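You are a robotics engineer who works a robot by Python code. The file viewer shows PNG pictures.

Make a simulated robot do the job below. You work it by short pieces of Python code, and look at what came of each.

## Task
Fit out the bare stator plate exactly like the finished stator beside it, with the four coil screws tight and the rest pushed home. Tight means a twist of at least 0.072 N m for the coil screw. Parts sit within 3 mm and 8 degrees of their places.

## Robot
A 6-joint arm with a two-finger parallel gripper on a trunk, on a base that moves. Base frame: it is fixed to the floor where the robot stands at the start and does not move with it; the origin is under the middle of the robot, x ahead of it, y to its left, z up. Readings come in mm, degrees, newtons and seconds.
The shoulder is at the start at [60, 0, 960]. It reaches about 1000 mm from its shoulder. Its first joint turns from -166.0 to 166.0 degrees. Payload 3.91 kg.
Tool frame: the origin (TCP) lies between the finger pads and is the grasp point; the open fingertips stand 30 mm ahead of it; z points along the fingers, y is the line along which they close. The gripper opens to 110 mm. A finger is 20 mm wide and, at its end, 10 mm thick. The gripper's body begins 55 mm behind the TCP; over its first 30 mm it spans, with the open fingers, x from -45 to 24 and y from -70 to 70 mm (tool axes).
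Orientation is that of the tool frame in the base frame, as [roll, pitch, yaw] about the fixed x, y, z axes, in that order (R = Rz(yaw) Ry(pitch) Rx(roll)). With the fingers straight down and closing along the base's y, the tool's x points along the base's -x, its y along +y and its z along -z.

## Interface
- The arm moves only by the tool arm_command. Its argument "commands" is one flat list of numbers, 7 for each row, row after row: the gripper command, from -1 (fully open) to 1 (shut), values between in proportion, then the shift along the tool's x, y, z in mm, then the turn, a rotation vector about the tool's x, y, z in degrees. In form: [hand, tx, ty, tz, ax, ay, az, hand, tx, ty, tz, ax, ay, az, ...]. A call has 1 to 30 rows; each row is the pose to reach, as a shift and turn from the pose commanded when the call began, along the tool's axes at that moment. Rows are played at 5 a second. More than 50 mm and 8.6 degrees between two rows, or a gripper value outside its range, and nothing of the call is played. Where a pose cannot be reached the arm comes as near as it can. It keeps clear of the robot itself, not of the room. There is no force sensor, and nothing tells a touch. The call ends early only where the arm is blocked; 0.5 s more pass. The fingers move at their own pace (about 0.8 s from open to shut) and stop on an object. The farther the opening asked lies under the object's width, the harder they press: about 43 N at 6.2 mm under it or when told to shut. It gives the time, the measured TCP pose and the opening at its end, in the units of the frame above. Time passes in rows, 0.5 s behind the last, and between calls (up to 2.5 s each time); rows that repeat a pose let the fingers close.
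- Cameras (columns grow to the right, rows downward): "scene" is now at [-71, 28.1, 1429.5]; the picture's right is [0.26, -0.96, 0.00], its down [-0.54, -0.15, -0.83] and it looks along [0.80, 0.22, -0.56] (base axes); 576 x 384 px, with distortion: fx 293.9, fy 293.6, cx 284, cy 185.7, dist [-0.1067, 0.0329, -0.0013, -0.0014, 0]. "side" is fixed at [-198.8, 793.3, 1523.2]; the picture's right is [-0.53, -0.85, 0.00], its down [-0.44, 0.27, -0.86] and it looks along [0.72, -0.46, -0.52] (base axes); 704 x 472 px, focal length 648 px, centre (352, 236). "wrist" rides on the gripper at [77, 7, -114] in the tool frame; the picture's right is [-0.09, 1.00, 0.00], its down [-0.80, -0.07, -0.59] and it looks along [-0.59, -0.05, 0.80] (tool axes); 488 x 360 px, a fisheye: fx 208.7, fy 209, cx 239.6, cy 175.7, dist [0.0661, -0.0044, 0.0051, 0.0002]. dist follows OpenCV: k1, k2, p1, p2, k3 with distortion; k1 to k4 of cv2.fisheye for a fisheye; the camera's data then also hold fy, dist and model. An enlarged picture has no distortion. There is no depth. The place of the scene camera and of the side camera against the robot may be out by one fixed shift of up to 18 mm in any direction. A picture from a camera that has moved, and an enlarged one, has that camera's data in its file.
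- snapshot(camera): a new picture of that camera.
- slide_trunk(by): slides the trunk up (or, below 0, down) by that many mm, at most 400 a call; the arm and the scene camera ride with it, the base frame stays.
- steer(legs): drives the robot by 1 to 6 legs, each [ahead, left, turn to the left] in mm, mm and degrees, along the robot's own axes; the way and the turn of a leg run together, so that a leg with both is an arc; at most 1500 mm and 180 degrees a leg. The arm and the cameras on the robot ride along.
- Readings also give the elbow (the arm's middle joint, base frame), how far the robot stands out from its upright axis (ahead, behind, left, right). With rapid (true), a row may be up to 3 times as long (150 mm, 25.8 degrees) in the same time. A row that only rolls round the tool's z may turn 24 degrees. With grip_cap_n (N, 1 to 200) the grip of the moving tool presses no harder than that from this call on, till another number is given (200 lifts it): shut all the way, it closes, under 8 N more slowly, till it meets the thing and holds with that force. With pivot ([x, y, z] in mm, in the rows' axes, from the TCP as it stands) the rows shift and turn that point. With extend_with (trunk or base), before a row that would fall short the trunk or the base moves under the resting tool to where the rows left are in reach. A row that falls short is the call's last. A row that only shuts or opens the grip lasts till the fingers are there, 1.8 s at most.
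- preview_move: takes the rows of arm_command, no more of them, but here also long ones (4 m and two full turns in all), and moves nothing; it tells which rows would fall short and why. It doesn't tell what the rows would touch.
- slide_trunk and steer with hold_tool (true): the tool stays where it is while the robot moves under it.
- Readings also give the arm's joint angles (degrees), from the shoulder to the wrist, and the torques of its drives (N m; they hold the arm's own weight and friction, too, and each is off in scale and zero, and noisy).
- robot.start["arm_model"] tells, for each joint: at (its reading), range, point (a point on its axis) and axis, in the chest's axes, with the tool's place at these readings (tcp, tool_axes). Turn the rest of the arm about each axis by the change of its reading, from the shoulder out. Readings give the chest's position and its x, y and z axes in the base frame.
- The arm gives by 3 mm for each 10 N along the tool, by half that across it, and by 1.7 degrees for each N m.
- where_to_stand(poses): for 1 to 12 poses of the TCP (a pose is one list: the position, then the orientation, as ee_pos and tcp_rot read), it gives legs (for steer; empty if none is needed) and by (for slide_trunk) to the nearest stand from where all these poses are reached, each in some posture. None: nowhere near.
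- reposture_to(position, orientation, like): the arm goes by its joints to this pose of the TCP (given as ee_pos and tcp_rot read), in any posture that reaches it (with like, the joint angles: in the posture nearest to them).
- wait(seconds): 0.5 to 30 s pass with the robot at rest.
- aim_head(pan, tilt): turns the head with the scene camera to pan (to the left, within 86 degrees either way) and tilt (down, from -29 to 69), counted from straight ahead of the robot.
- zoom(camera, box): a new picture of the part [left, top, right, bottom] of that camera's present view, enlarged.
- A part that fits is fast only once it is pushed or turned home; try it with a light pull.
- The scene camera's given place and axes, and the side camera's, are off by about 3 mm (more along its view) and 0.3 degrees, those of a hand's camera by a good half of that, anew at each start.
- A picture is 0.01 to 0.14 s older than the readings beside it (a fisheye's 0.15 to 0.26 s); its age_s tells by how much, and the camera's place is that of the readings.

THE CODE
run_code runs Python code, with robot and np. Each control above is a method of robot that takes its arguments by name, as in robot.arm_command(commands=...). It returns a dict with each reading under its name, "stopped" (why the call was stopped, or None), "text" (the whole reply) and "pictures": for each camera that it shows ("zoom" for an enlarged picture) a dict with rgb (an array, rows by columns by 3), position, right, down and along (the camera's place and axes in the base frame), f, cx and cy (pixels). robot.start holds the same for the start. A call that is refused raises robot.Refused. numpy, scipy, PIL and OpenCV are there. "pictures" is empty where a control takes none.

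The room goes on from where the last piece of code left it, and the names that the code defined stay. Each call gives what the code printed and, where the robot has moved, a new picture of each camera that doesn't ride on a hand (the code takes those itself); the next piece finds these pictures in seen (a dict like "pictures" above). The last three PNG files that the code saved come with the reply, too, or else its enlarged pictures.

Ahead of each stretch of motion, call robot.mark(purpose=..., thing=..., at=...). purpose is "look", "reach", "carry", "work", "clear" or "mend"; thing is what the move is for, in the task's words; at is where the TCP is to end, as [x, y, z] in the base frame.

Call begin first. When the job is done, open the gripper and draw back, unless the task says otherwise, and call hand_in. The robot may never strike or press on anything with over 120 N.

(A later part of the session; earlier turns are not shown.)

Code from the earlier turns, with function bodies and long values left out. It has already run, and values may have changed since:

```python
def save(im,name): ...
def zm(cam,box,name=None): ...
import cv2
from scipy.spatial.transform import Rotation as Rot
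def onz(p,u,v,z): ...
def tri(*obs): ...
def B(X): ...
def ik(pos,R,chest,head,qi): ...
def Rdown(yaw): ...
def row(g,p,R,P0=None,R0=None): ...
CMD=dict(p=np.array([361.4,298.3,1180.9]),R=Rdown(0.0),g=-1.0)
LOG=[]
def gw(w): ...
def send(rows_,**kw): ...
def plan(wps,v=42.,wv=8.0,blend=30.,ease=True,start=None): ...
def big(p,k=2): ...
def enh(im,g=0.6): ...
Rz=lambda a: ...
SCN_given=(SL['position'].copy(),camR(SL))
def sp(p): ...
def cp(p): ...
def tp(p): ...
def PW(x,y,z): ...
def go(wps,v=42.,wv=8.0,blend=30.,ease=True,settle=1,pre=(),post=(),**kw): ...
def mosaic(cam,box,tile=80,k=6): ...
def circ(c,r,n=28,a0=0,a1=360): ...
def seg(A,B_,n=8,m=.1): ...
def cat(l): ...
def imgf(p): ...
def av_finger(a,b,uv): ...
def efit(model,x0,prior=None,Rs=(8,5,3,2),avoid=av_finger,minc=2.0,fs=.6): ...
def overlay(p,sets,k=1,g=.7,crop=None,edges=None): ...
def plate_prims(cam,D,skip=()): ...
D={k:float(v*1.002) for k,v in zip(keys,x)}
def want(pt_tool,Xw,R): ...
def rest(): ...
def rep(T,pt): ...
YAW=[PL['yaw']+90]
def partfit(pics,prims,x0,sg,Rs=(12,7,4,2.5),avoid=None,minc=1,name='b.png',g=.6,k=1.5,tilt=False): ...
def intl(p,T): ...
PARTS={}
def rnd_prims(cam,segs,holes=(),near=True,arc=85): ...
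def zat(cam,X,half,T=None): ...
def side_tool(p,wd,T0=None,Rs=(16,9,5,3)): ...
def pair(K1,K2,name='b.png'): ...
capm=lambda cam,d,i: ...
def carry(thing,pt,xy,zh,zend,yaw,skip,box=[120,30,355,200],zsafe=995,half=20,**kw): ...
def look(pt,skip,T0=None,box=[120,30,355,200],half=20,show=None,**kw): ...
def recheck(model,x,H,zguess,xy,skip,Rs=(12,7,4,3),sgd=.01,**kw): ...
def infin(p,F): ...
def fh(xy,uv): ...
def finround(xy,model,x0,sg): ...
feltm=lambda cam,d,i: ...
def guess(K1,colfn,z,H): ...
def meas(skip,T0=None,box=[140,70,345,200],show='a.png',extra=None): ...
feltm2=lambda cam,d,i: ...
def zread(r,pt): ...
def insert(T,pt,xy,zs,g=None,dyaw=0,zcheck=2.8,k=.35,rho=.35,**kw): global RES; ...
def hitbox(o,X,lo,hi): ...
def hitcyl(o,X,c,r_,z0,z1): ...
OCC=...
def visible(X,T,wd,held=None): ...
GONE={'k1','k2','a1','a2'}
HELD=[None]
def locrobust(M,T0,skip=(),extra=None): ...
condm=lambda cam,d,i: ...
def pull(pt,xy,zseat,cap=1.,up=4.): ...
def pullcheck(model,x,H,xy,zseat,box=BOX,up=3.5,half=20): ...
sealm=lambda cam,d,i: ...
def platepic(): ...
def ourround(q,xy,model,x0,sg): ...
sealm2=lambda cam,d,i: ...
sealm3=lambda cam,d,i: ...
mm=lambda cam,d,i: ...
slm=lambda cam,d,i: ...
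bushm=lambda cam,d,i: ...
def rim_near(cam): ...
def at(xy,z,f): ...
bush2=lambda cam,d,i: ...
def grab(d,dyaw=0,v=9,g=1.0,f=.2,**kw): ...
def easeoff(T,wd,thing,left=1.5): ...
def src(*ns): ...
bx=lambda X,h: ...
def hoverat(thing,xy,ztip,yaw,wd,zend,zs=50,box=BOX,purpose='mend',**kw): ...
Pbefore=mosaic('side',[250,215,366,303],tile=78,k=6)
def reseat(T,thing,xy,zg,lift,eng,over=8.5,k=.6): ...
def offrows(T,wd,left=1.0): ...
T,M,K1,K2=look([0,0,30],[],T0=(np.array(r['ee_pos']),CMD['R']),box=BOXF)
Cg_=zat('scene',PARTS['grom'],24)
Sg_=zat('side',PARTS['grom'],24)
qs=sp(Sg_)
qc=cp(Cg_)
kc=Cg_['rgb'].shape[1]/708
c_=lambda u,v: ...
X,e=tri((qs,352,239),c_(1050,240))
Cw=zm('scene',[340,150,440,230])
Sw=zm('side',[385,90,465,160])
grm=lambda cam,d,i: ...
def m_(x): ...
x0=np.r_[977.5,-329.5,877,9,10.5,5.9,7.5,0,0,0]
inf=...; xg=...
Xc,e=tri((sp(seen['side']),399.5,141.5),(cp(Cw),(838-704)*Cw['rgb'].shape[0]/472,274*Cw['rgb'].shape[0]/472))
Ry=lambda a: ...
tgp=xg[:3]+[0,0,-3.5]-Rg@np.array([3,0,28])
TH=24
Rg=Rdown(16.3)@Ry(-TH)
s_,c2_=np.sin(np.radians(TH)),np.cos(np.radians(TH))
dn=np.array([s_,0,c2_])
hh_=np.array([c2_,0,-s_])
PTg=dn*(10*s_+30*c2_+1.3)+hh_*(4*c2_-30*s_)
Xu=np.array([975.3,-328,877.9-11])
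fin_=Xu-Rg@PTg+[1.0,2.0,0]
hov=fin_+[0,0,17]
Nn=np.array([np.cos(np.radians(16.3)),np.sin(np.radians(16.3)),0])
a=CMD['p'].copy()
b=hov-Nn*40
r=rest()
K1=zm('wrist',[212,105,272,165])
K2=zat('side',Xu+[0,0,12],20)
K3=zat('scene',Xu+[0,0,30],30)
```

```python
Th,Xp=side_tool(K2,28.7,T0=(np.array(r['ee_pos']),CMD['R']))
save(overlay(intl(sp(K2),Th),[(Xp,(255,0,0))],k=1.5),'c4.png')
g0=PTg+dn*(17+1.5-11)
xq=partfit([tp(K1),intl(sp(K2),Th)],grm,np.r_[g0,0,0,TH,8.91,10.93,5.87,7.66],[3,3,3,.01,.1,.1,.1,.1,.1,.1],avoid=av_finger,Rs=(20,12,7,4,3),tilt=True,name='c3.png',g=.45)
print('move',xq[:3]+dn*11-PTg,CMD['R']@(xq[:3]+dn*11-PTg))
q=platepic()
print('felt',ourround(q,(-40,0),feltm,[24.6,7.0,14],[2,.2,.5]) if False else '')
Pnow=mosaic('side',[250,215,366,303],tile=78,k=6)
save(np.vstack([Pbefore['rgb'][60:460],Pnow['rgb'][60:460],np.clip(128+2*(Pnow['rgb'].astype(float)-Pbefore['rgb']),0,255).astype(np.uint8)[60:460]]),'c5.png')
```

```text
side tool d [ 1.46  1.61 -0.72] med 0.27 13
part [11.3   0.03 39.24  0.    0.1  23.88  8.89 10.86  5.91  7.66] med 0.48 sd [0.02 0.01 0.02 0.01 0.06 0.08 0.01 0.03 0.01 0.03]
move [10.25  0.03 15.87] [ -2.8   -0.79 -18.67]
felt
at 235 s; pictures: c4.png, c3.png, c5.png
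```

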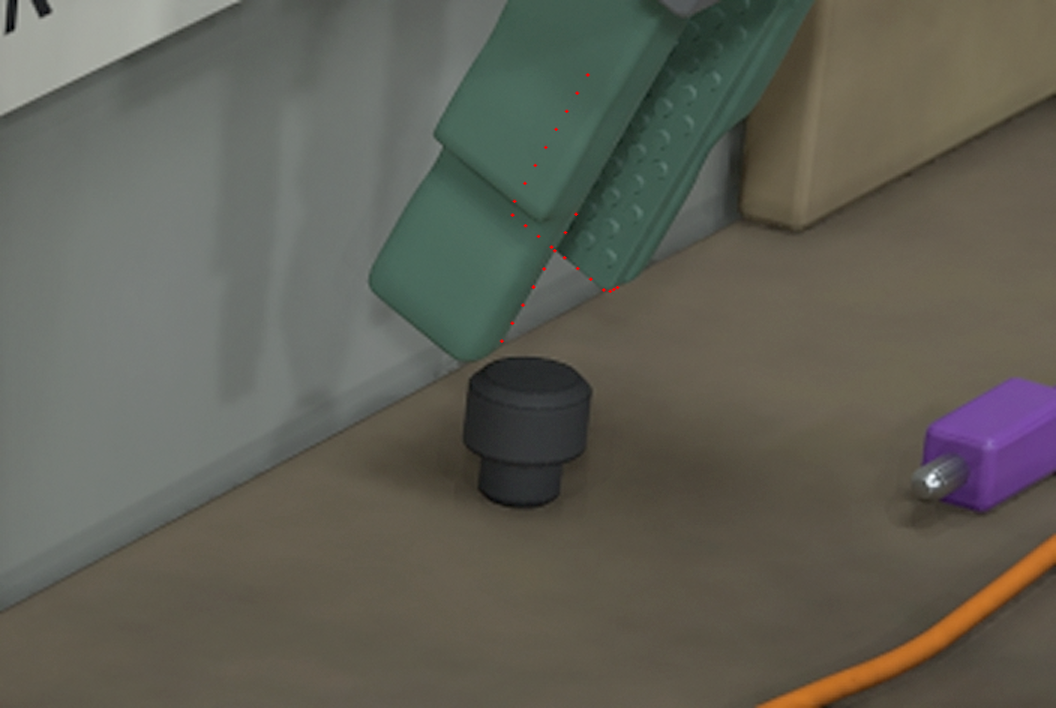

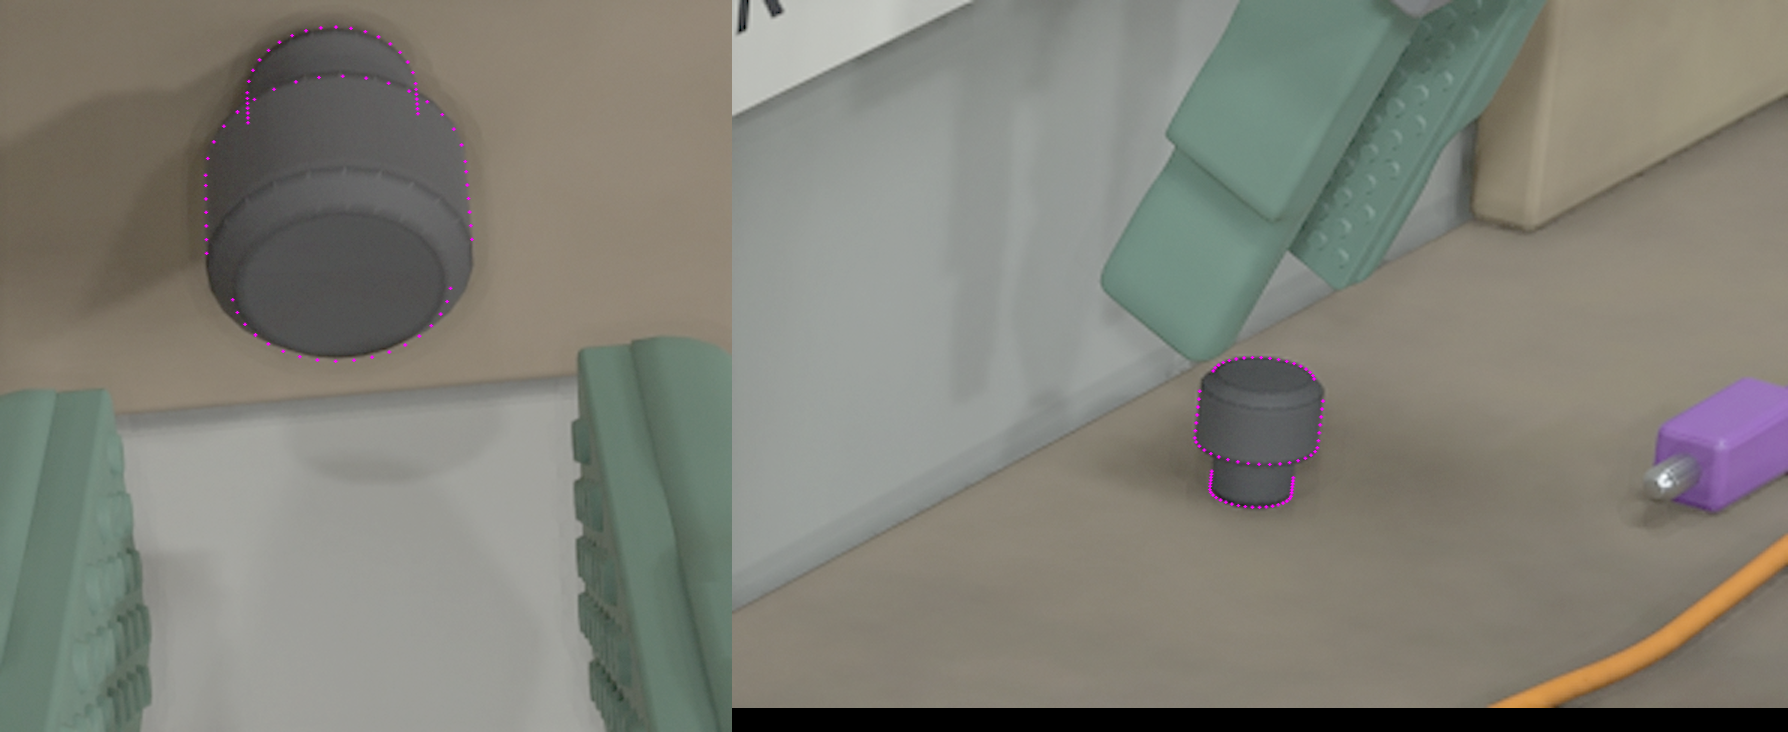

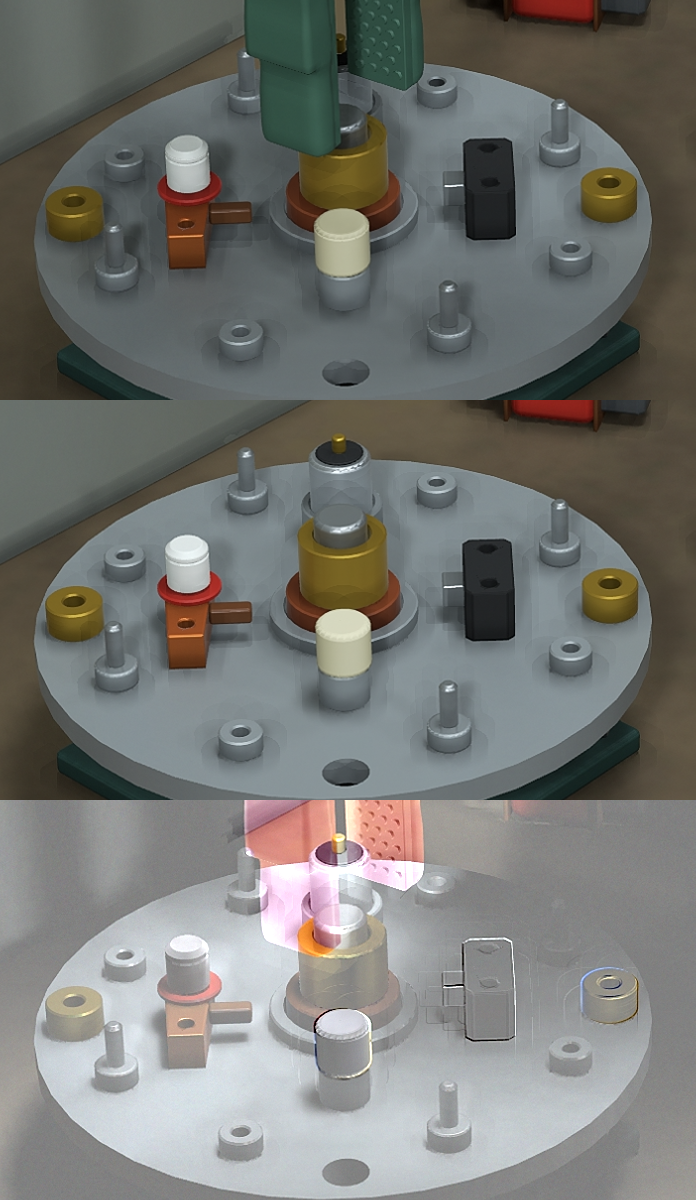

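```python
tg_=CMD['p']+CMD['R']@(xq[:3]+dn*11-PTg);R=CMD['R']
robot.mark(purpose='reach',thing='grommet',at=list(tg_))
rows_=plan([(CMD['p']+(tg_-CMD['p'])*[1,1,.3],None,None),(tg_,None,None)],v=6,blend=2)
r=send(rows_+[(1.,tg_,R)],grip_cap_n=200)
if 15<r['gripper_width']<18.5 and not r['stopped']:
    Rg2=Rdown(1.8)@Ry(-TH);hov=want(PTg,PW(-75,0,11.5),Rg2)
    robot.mark(purpose='carry',thing='grommet',at=list(want(PTg,PW(-75,0,0),Rg2)))
    a=CMD['p']-Nn*45;a[2]=995;b=hov.copy();b[2]=995
    r=go([(a,None,None),(b,Rg2,None),(hov,None,None)],v=45,wv=8.3,blend=35,settle=0,pre=[(1.,CMD['p'],CMD['R'])]);YAW[0]=1.8;r=rest()
    HELD[0]=((-10,-10,19),(16,10,44))
    T,M,K1,K2=look(PTg,[],box=[140,95,345,200],show='c4.png');pair(K1,K2,'c3.png')
```

```text
t 236.7 cmd [ 965.3  -329.19  898.01] err [-1.5  -1.71  2.69] rot [-0.  -0.  -0.1] w 16.3 q [25.8, 49.7, 0.0, 59.6, 19.7, 53.9, -51.5] 
t 242.5 cmd [561.55 402.05 953.61] err [-0.05 -1.65  0.69] rot [-0.37  0.09 -0.06] w 16.3 q [-81.9, 27.9, 0.0, 97.1, -29.4, 54.7, 97.2] 
loc d [-0.97 -0.44 -0.08] [-0.13  0.09  0.06] med 0.21 n 138 sd [0.03 0.03 0.04 0.02 0.02 0.01]
at 243 s; pictures: scene, side, c4.png, c3.png
```

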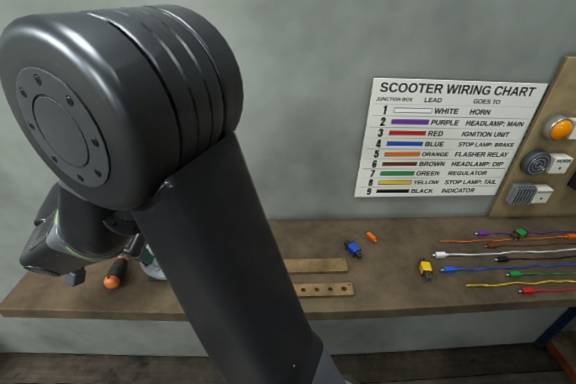

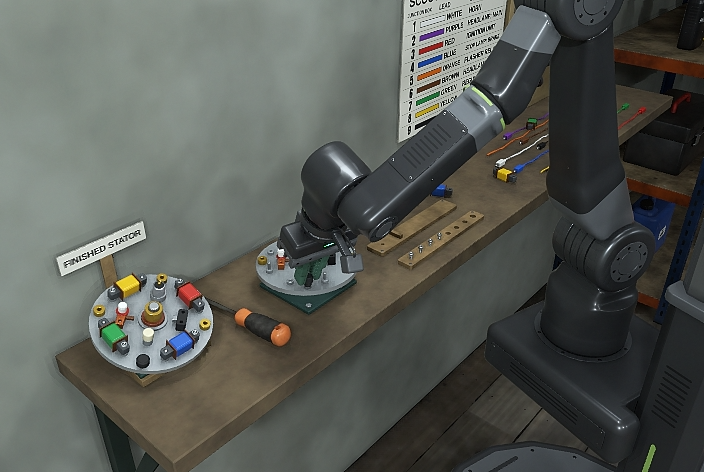

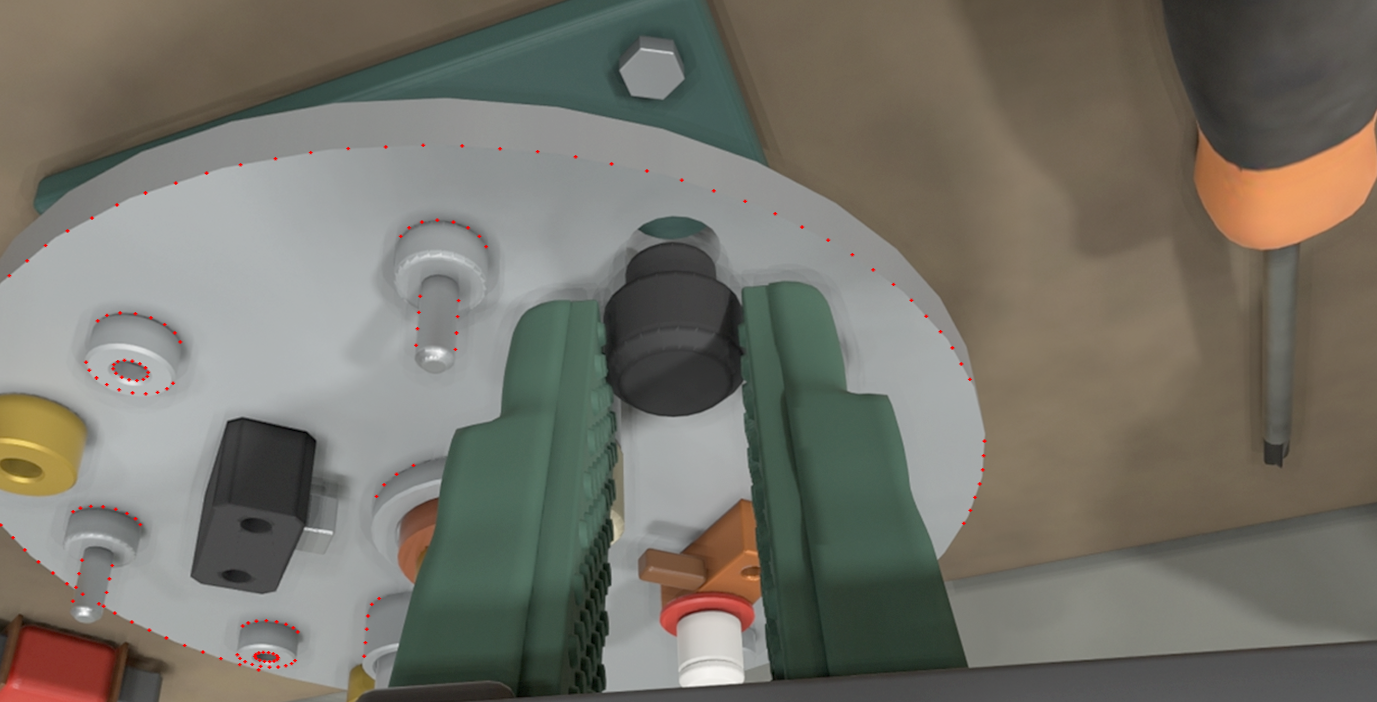

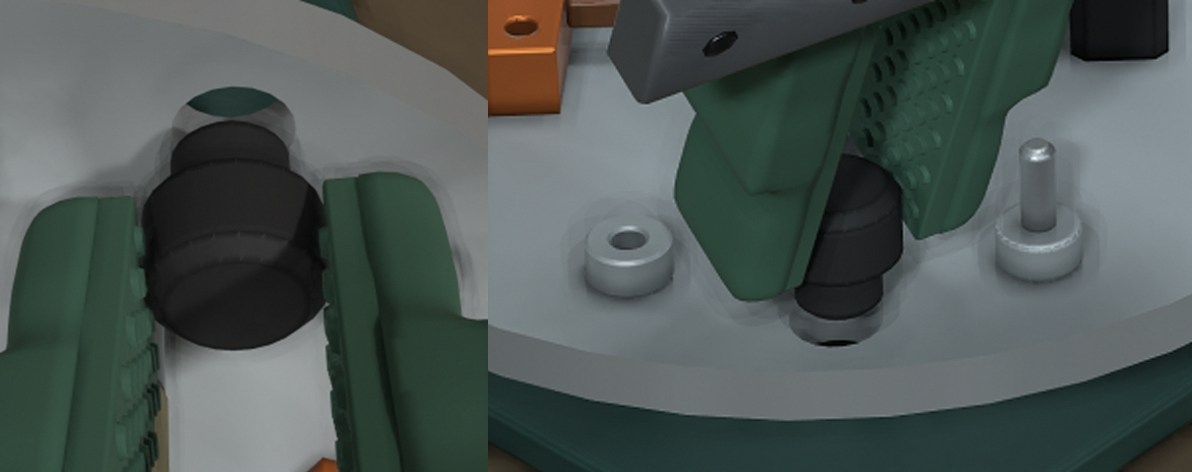

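```python
grm=lambda cam,d,i:rnd_prims(cam,[(d[0],-2.2,-d[1]+.5,'sb'),(d[0]-1.9,0,0,'f'),(d[2],-d[1]-5,-d[1]-d[3]+.4,'sb')])
xq=partfit([tp(K1),intl(sp(K2),T)],grm,np.r_[PTg-dn*11,0,0,TH,8.91,10.9,5.9,7.66],[2,.3,2,.01,1,1,.05,.1,.05,.1],avoid=av_finger,Rs=(12,7,4,3),tilt=True,name='c3.png',g=.45)
Rp=Rot.from_rotvec(np.radians([xq[4],xq[5],0])).as_matrix();PT_=xq[:3]+Rp@[0,0,xq[7]];print(PT_);rep(T,PT_);rep(T,xq[:3]+Rp@[0,0,xq[7]+xq[9]])
SD1=mosaic('wrist',[290,30,375,175]);Tsd1=T
save(enh(SD1['rgb']),'c4.png')
```

```text
part [ 0.47  0.03 23.8   0.    0.2  23.57  8.91 11.05  5.94  7.34] med 0.22 sd [0.05 0.02 0.05 0.01 0.07 0.22 0.01 0.04 0.01 0.04]
[ 4.89 -0.01 33.92]
part at [-74.98  -0.55  11.2 ] rpy [-179.87   23.91 -149.88]
part at [-74.92  -0.56   3.86] rpy [-179.87   23.91 -149.88]
at 243 s; pictures: c3.png, c4.png
```

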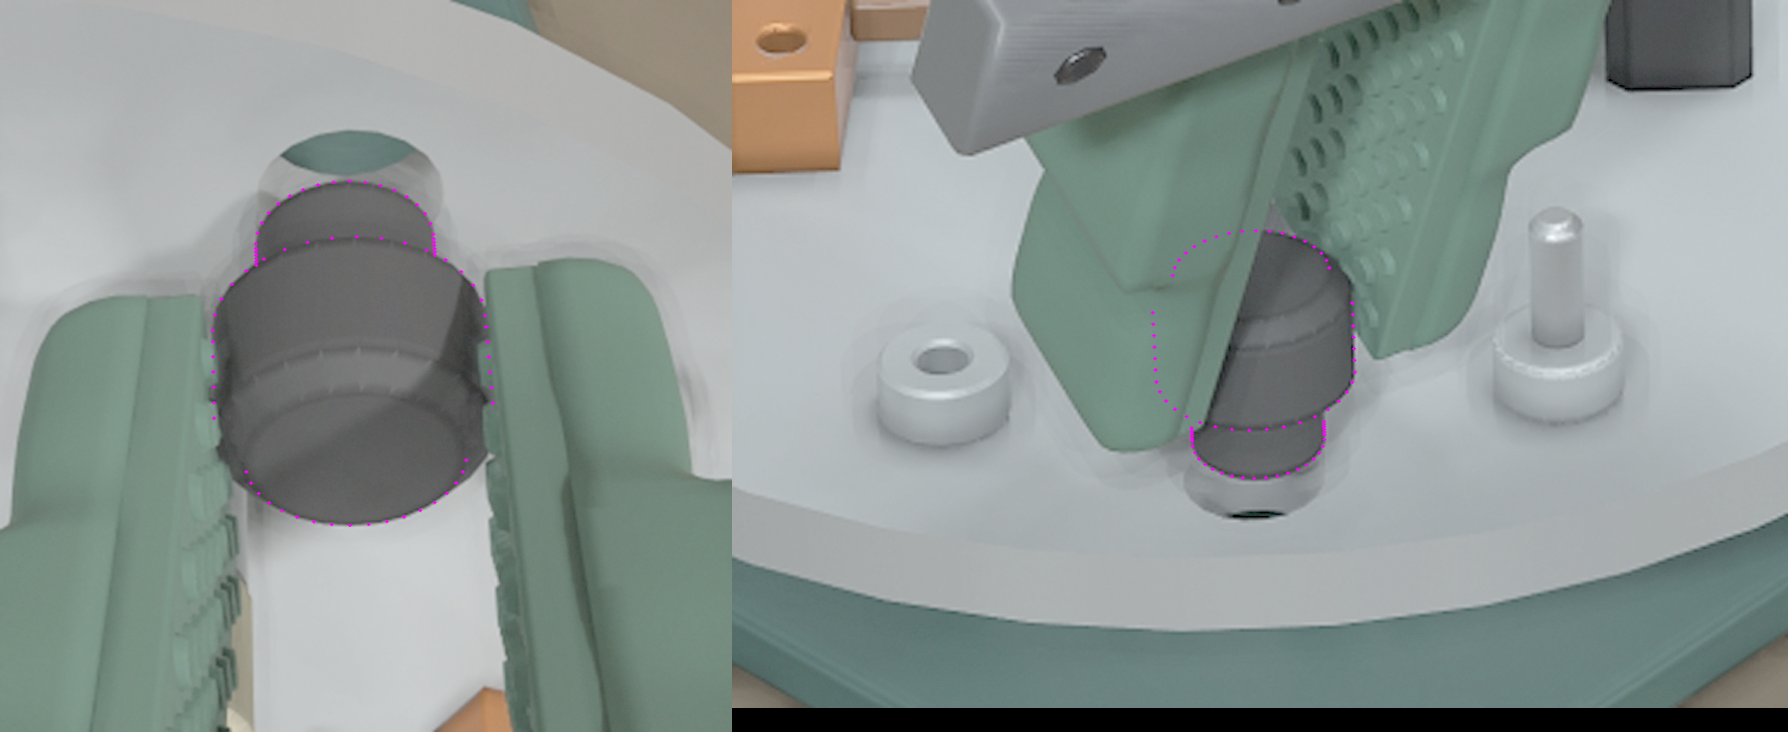

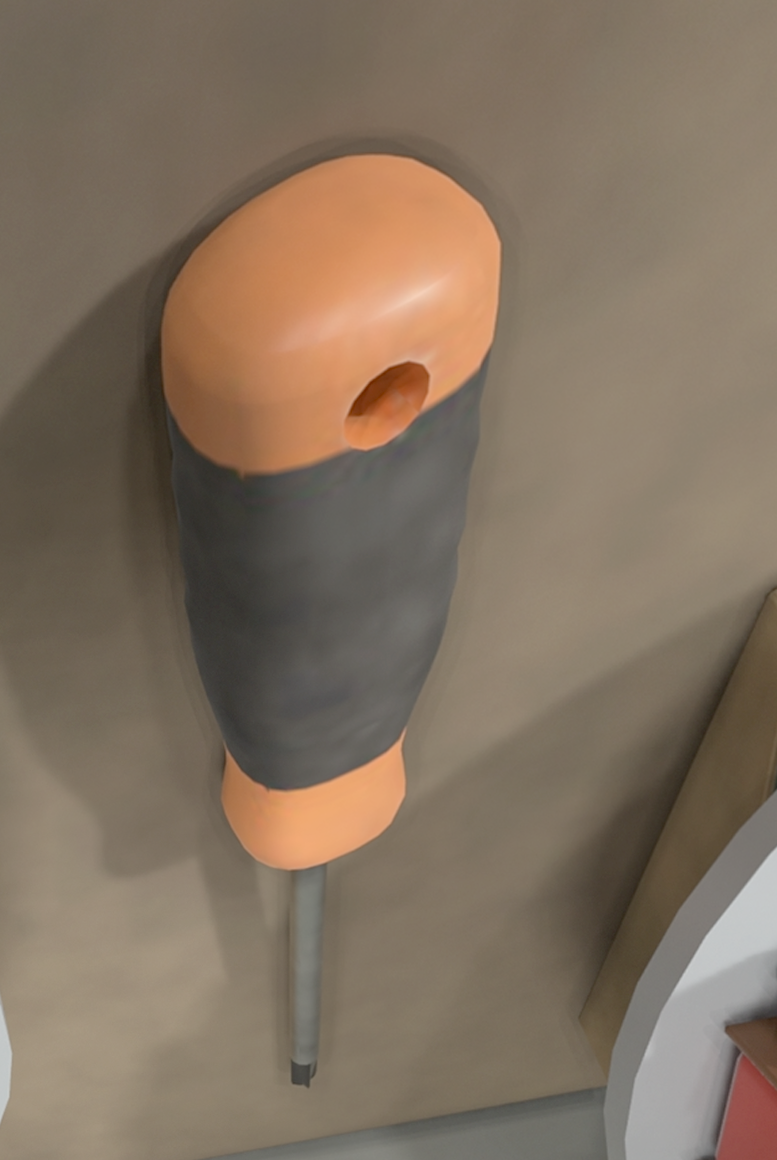

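```python
robot.mark(purpose='carry',thing='grommet',at=list(want(PT_,PW(-75,0,0),CMD['R'])))
r,ok=insert(T,PT_,(-75,0),[(10.2,8.8,7,5,3)])
dz=r['ee_pos'][2]-CMD['p'][2];print(dz,r['joint torques'])
if ok and dz<2.8:
    robot.mark(purpose='work',thing='grommet',at=list(want(PT_,PW(-75,0,0),CMD['R'])))
    R=CMD['R'];fw=np.array([np.cos(np.radians(1.8)),np.sin(np.radians(1.8)),0])
    r=send([(1.,want(PT_,PW(-75,0,z),R)-RES+fw*.2*max(0,-z),R) for z in (.5,-2.5,-5.5,-7.5,-7.5)]);print(r['joint torques'])
T,M,K1,K2=look(PT_,[],T0=(want(PT_,PW(-75,0,0),CMD['R']),CMD['R']),box=[140,95,345,200])
x2=partfit([tp(K1),intl(sp(K2),T)],lambda cam,d,i:rnd_prims(cam,[(d[0],-2.2,-d[1]+.5,'sb'),(d[0]-1.9,0,0,'f')]),xq[:8],[2,.3,2,.01,1,1,.02,.02],avoid=av_finger,Rs=(12,7,4,3),tilt=True,name='c3.png',g=.45)
rep(T,x2[:3])
```

```text
offset [-0.97 -0.44 -0.08] res [-0.26 -0.15 -0.03]
t 244.3 cmd [561.04 402.2  945.35] err [-0.64 -1.1   3.35] rot [-0.34 -0.03  0.03] w 16.3 q [-81.9, 28.6, 0.0, 97.6, -30.0, 53.7, 98.0] 
3.3483475870680195 [-1.29, -11.68, -0.27, -5.26, -0.2, -0.26, 0.07]
loc d [0.03 0.01 5.95] [-0.06  0.    0.06] med 0.22 n 95 sd [0.03 0.03 0.04 0.02 0.03 0.02]
part [ 0.52  0.05 23.77  0.    0.59 23.22  8.89 11.05] med 0.25 sd [0.05 0.03 0.08 0.01 0.22 0.25 0.01 0.02]
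part at [-75.12   0.    17.01] rpy [-179.9    23.98 -149.88]
at 244 s; pictures: scene, side, c3.png
```

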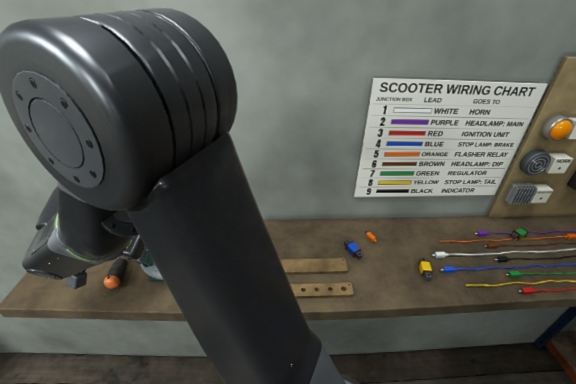

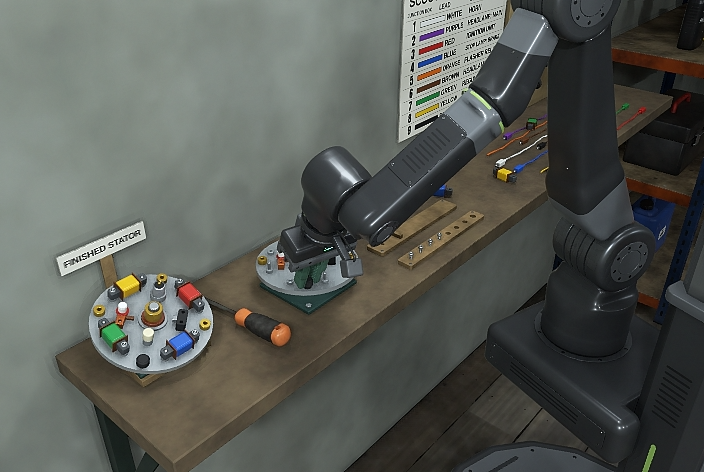

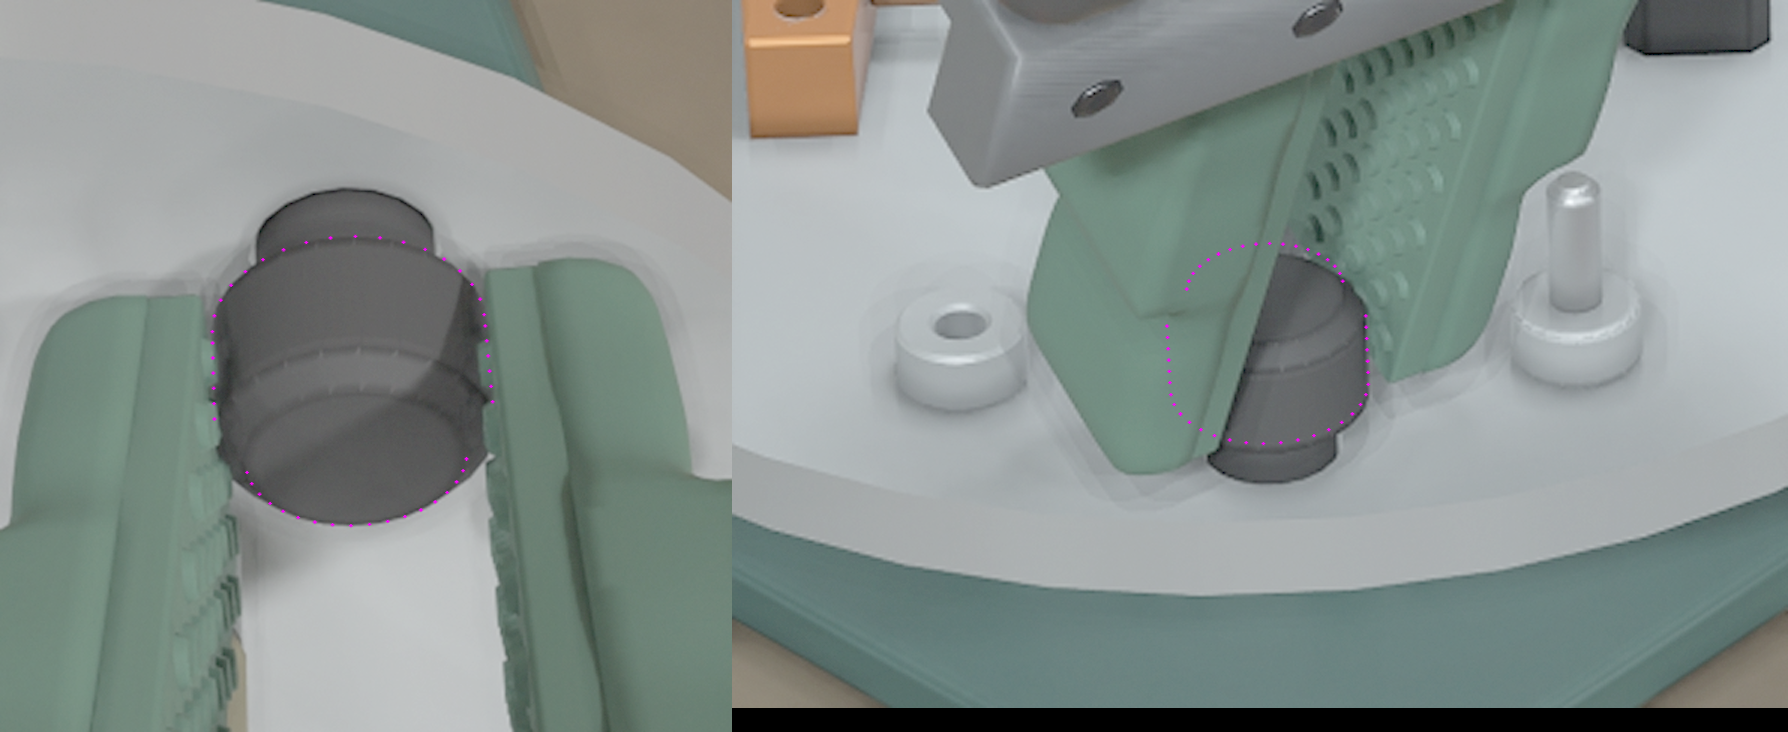

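```python
robot.mark(purpose='work',thing='grommet',at=list(want(PT_,PW(-75,0,0),CMD['R'])))
R=CMD['R'];fw=np.array([np.cos(np.radians(1.8)),np.sin(np.radians(1.8)),0])
r=send([(1.,want(PT_,PW(-75,0,z),R)-RES+fw*f,R) for z,f in ((1,.7),(-1.5,.9),(-4,1.1),(-6,1.3),(-7.5,1.5),(-7.5,1.5))]);print(r['joint torques'])
T,M,K1,K2=look(PT_,[],T0=(want(PT_,PW(-75,0,0),CMD['R']),CMD['R']),box=[140,95,345,200])
gr2=lambda cam,d,i:rnd_prims(cam,[(d[0],-2.2,-d[1]+.5,'sb'),(d[0]-1.9,0,0,'f')])
x2=partfit([tp(K1),intl(sp(K2),T)],gr2,xq[:8],[2,.3,2,.01,1,1,.02,.02],avoid=av_finger,Rs=(12,7,4,3),tilt=True,name='c3.png',g=.45)
rep(T,x2[:3])
```

```text
t 245.6 cmd [562.54 402.24 934.85] err [-2.94 -0.04  6.85] rot [-0.15 -0.22  0.01] w 16.3 q [-81.9, 29.1, 0.0, 98.1, -30.6, 52.7, 98.7] 
[-0.43, -7.26, -0.41, -0.31, 1.01, -0.18, 0.1]
loc d [-0.05 -0.11 -0.23] [ 0.05 -0.17  0.19] med 0.16 n 98 sd [0.03 0.03 0.04 0.02 0.02 0.02]
part [ 0.45  0.04 23.86  0.    0.36 23.48  8.91 11.06] med 0.23 sd [0.04 0.02 0.06 0.01 0.19 0.21 0.01 0.02]
part at [-75.02  -0.01  10.79] rpy [ 179.98   24.15 -149.8 ]
at 246 s; pictures: scene, side, c3.png
```

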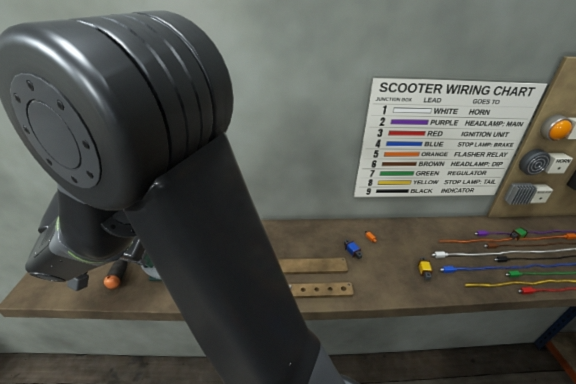

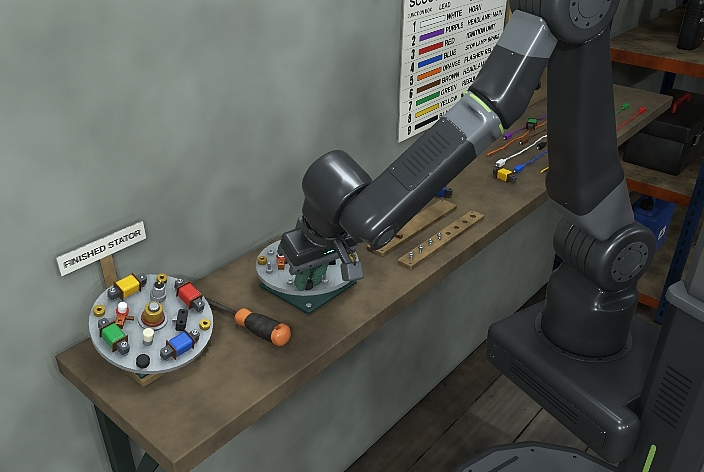

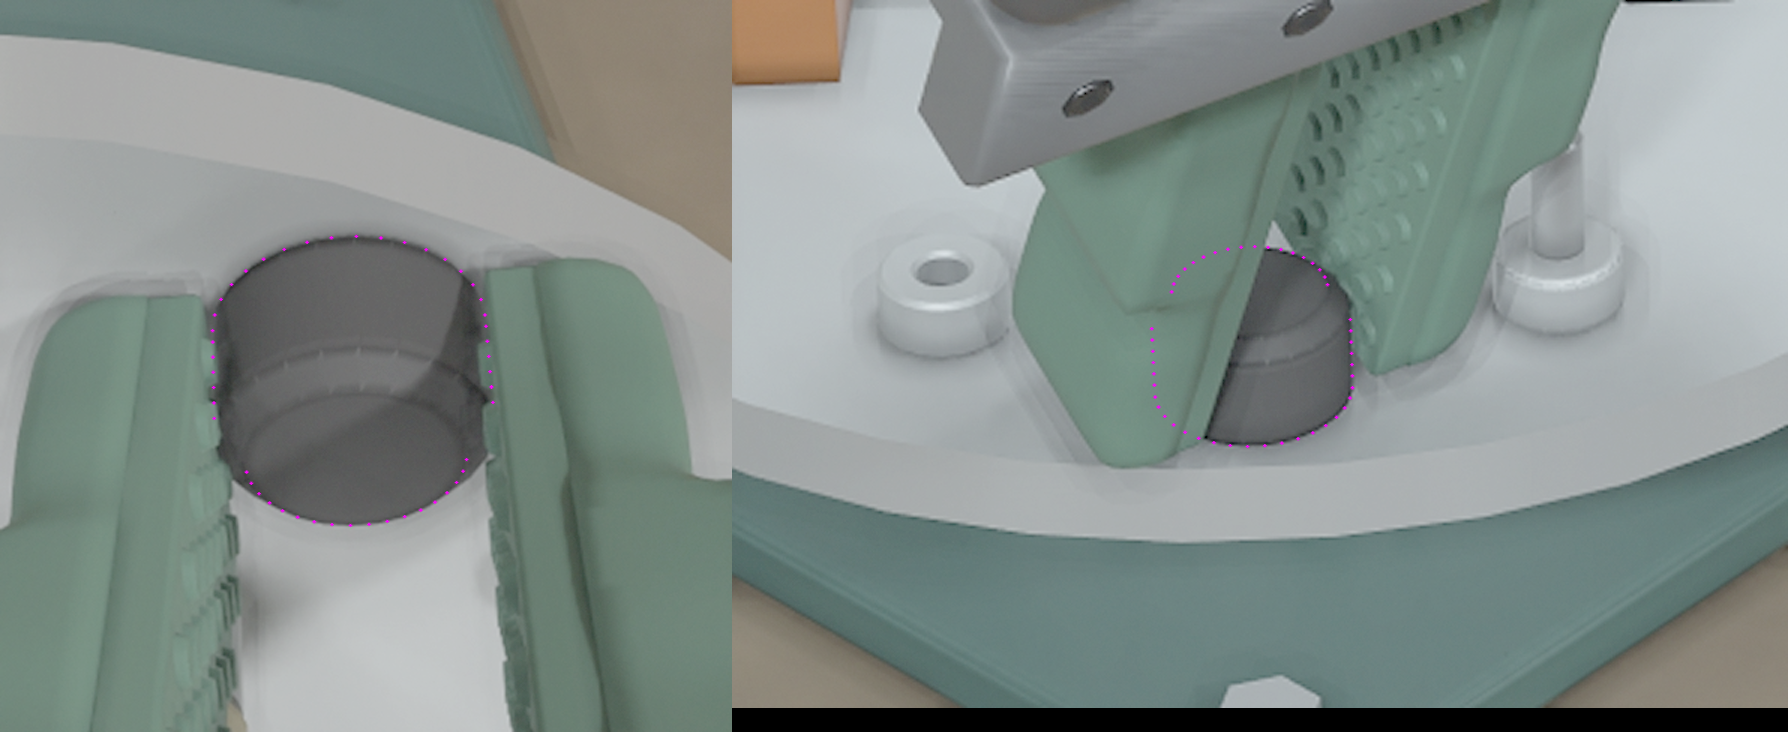

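```python
r=pull(PT_,(-75,0),0,up=3.0);print(r['joint torques'],r['gripper_width'])
T,M,K1,K2=look(PT_,[],box=[140,95,345,200])
x0=xq[:8].copy();x0[:3]=T[1].T@(PW(-75,0,11)-T[0])
x2=partfit([tp(K1),intl(sp(K2),T)],gr2,x0,[2,.3,2,.01,1,1,.02,.02],avoid=av_finger,Rs=(12,7,4,3),tilt=True,name='c3.png',g=.45)
rep(T,x2[:3]);rep(T,xq[:3])
```

```text
t 247.7 cmd [561.04 402.2  945.32] err [ 0.66 -0.5  -2.12] rot [-0.34 -0.03  0.13] w 17.7 q [-81.8, 28.8, 0.0, 97.8, -29.9, 53.3, 97.9] 
[-0.33, -16.01, -0.55, -7.18, -1.42, 0.1, 0.06] 17.6
loc d [ 0.37 -0.15 -1.48] [-0.23  0.07  0.23] med 0.19 n 108 sd [0.03 0.03 0.04 0.02 0.02 0.02]
part [ 1.46  0.04 25.08 -0.    0.09 23.93  8.91 11.05] med 0.23 sd [0.03 0.02 0.05 0.01 0.15 0.2  0.01 0.02]
part at [-74.87   0.06  10.98] rpy [-179.73   23.9  -149.64]
part at [-74.53   0.24  12.55] rpy [-179.73   23.9  -149.64]
at 248 s; pictures: scene, side, c3.png
```

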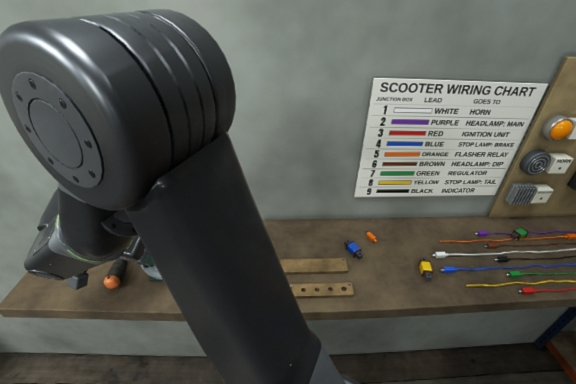

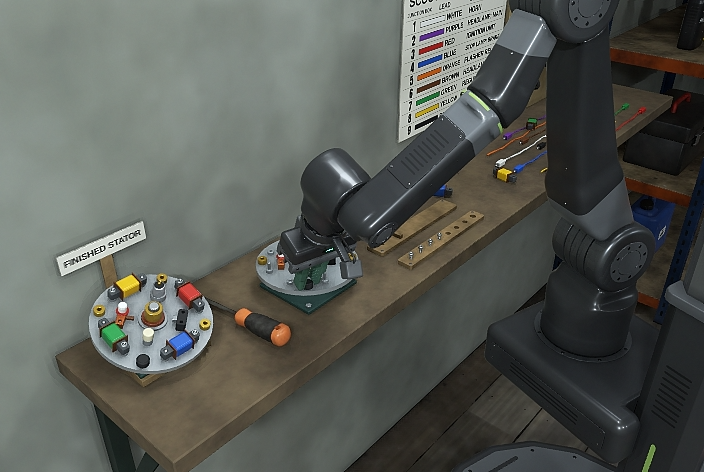

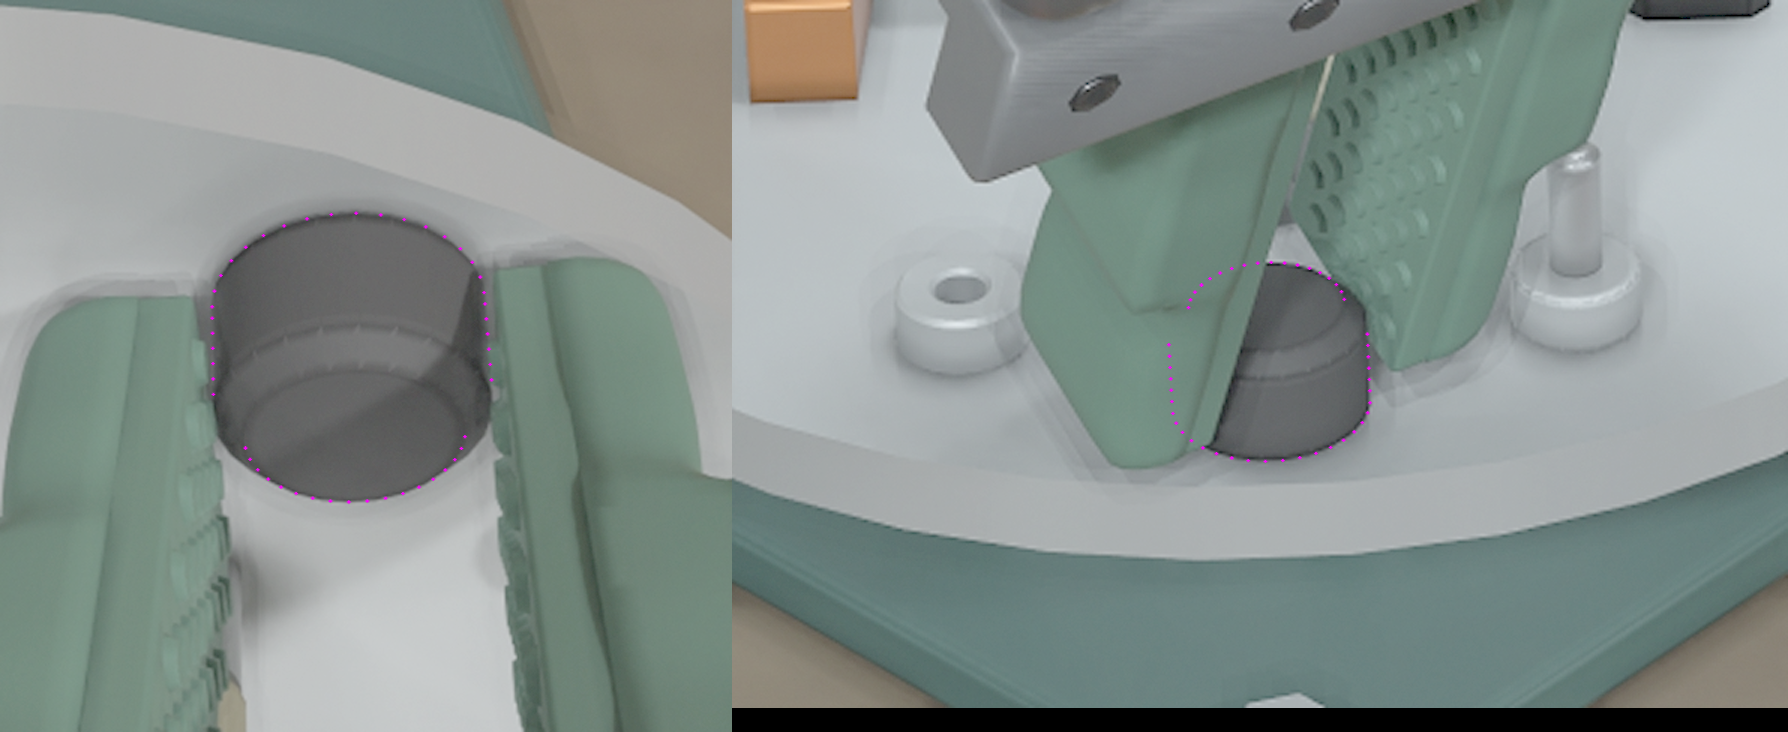

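```python
HELD[0]=None;OCC.append(('c',(-75,0),9.2,0,11.2));GONE|={k for k in plate_prims(np.array([0,0,200.]),D,set()) if k in('hG','hN','hL','hR')}
print(plate_prims(np.array([0,0,200.]),D,set()).keys(),GONE)
CD0=[24.5,2.9,6.5,31,12,15.4,1.6,11.5,5.3,10,3.8]
def boxhit(o,X,lo,hi):
    d=X-o;d=np.where(np.abs(d)<1e-9,1e-9,d);t0=(np.array(lo)-o)/d;t1=(np.array(hi)-o)/d
    a=np.minimum(t0,t1).max(1);b=np.maximum(t0,t1).min(1);L=np.linalg.norm(d,axis=1)
    return (a<b)&(a<1-.3/L)&(b>0)
def coil_all(d):
    hx,hr,ew,ex,et,fx,ft,fw,fz,ww,wz=d[:11];hr2=d[11] if len(d)>11 else hr;o=[];zb=-et-fz
    for s in(1,-1):
        o.append(circ((s*hx,0,0),hr if s>0 else hr2,16))
        for t in(1,-1):
            o.append(seg((s*fx,t*ew,-.5),(s*(ex-2.5),t*ew,-.5),5));o.append(seg((s*fx,t*ew,-et+.4),(s*(ex-2.5),t*ew,-et+.4),5))
            for xx in(fx,fx-ft): o.append(seg((s*xx,t*fw,fz),(s*xx,t*fw,zb),6))
        o.append(seg((s*ex,-ew+2.5,-.5),(s*ex,ew-2.5,-.5),4));o.append(seg((s*ex,-ew+2.5,-et+.4),(s*ex,ew-2.5,-et+.4),4))
        for xx in(fx,fx-ft):
            o.append(seg((s*xx,-fw,fz),(s*xx,fw,fz),8));o.append(seg((s*xx,-fw,zb),(s*xx,fw,zb),6))
    return cat(o)
def coil_vis(cam,d,extra=()):
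    hx,hr,ew,ex,et,fx,ft,fw,fz,ww,wz=d[:11];X,Tn=coil_all(d);zb=-et-fz;e=.12;k=np.zeros(len(X),bool)
    for lo,hi in [((-ex+.6,-ew+.6,-et+.6),(ex-.6,ew-.6,-.6)),((fx-ft+e,-fw+e,zb+e),(fx-e,fw-e,fz-e)),((-fx+e,-fw+e,zb+e),(-fx+ft-e,fw-e,fz-e)),((-fx+1,-ww,-et-wz),(fx-1,ww,wz))]+list(extra):
        k|=boxhit(cam,X,lo,hi)
    return ~k
def coilfit(pics,x0,sg,Rs=(12,7,4,3),avoid=av_finger,up=np.eye(3),name='c3.png',k=1.5,g=.55,extra=None,minc=1.5):
    """x: pos(3) (centre at ear-top level), yaw, rx, ry, dims; up: frame rotation (FL for the tool frame)"""
    for p in pics: imgf(p)
    x0=np.array(x0,float);sg=np.array(sg,float)
    Rf=lambda x:up@Rz(x[3])@Rot.from_rotvec(np.radians([x[4],x[5],0])).as_matrix()
    vis=[coil_vis(Rf(x0).T@(p['position']-x0[:3]),x0[6:]) for p in pics]
    if extra is not None:
        Xw=coil_all(x0[6:])[0]@Rf(x0).T+x0[:3]
        for i,p in enumerate(pics):
            for lo,hi in extra: vis[i]&=~boxhit(p['position'],Xw,lo,hi)
    def model(x):
        R=Rf(x);X,Tn=coil_all(x[6:]);return [(p,X[v]@R.T+x[:3],Tn[v]@R.T) for p,v in zip(pics,vis)]
    x,inf=efit(model,x0,lambda x:(x-x0)/sg*.3,Rs=Rs,avoid=avoid,minc=minc);print('coil',x.round(2),'med',round(inf['med'],2),inf['n'],'sd',(inf['sd'][:6]*.3).round(2))
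    if name:
        ims=[overlay(m[0],[(m[1],(255,0,255))],k=k,g=g) for m in inf['M']];hh=max(i.shape[0] for i in ims)
        save(np.hstack([np.pad(i,((0,hh-i.shape[0]),(0,0),(0,0))) for i in ims]),name)
    return x
zc=859.3+17.3
def c0(A,B_): A=np.array(A[:2]);B_=np.array(B_[:2]);return np.r_[(A+B_)/2,zc,np.degrees(np.arctan2(*(A-B_)[::-1])),0,0]
CO={'blue':c0(PARTS['blueA'],PARTS['blueB']),'yellow':c0(PARTS['yelA'],PARTS['yelB']),'red':c0(PARTS['redA'],PARTS['redB'])}
print(CO)
Sy=sp(zat('side',CO['yellow'][:3]-[0,0,6],16));Cy=cp(zat('scene',CO['yellow'][:3]-[0,0,6],16))
x=coilfit([Sy],np.r_[CO['yellow'],CD0],[3,3,.1,3,.01,.01]+[.1]*11,avoid=None,name='c3.png')
x=coilfit([Cy],np.r_[CO['yellow'],CD0],[3,3,.1,3,.01,.01]+[.1]*11,avoid=None,name='c4.png')
```

```text
code36:14: RuntimeWarning: divide by zero encountered in scalar divide
  d=np.hypot(cam[0]-c[0],cam[1]-c[1]);al=np.degrees(np.arccos(min(r/d,1)));az=azto(cam,c);o=[]
dict_keys(['rim', 'hC', 'hL', 'hG', 'hF', 'sY', 'sG', 'sB', 'sR', 'pY', 'pG', 'pB', 'pR', 'k1', 'k2', 'a2', 'a1', 'shaft', 'felt', 'ring', 'cup']) {'hC', 'hL', 'a2', 'hF', 'k2', 'a1', 'hG', 'shaft', 'ring', 'k1'}
{'blue': array([787.1 , -39.27, 876.6 ,  43.58,   0.  ,   0.  ]), 'yellow': array([ 767.34, -215.21,  876.6 ,    7.12,    0.  ,    0.  ]), 'red': array([777.39, 210.35, 876.6 ,  44.96,   0.  ,   0.  ])}
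coil [ 765.67 -214.45  876.6     3.61   -0.     -0.     24.81    2.63    6.56   30.84   12.21   15.43    0.91   11.22    5.04   10.      3.8 ] med 0.96 111 sd [0.15 0.16 0.1  0.07 0.01 0.01]
coil [ 766.89 -214.55  876.58    7.57   -0.     -0.     24.6     2.14    6.34   30.82   12.15   15.82    0.52   10.36    4.8    10.      3.8 ] med 0.74 81 sd [0.11 0.05 0.1  0.05 0.01 0.01]
at 248 s; pictures: c3.png, c4.png
```

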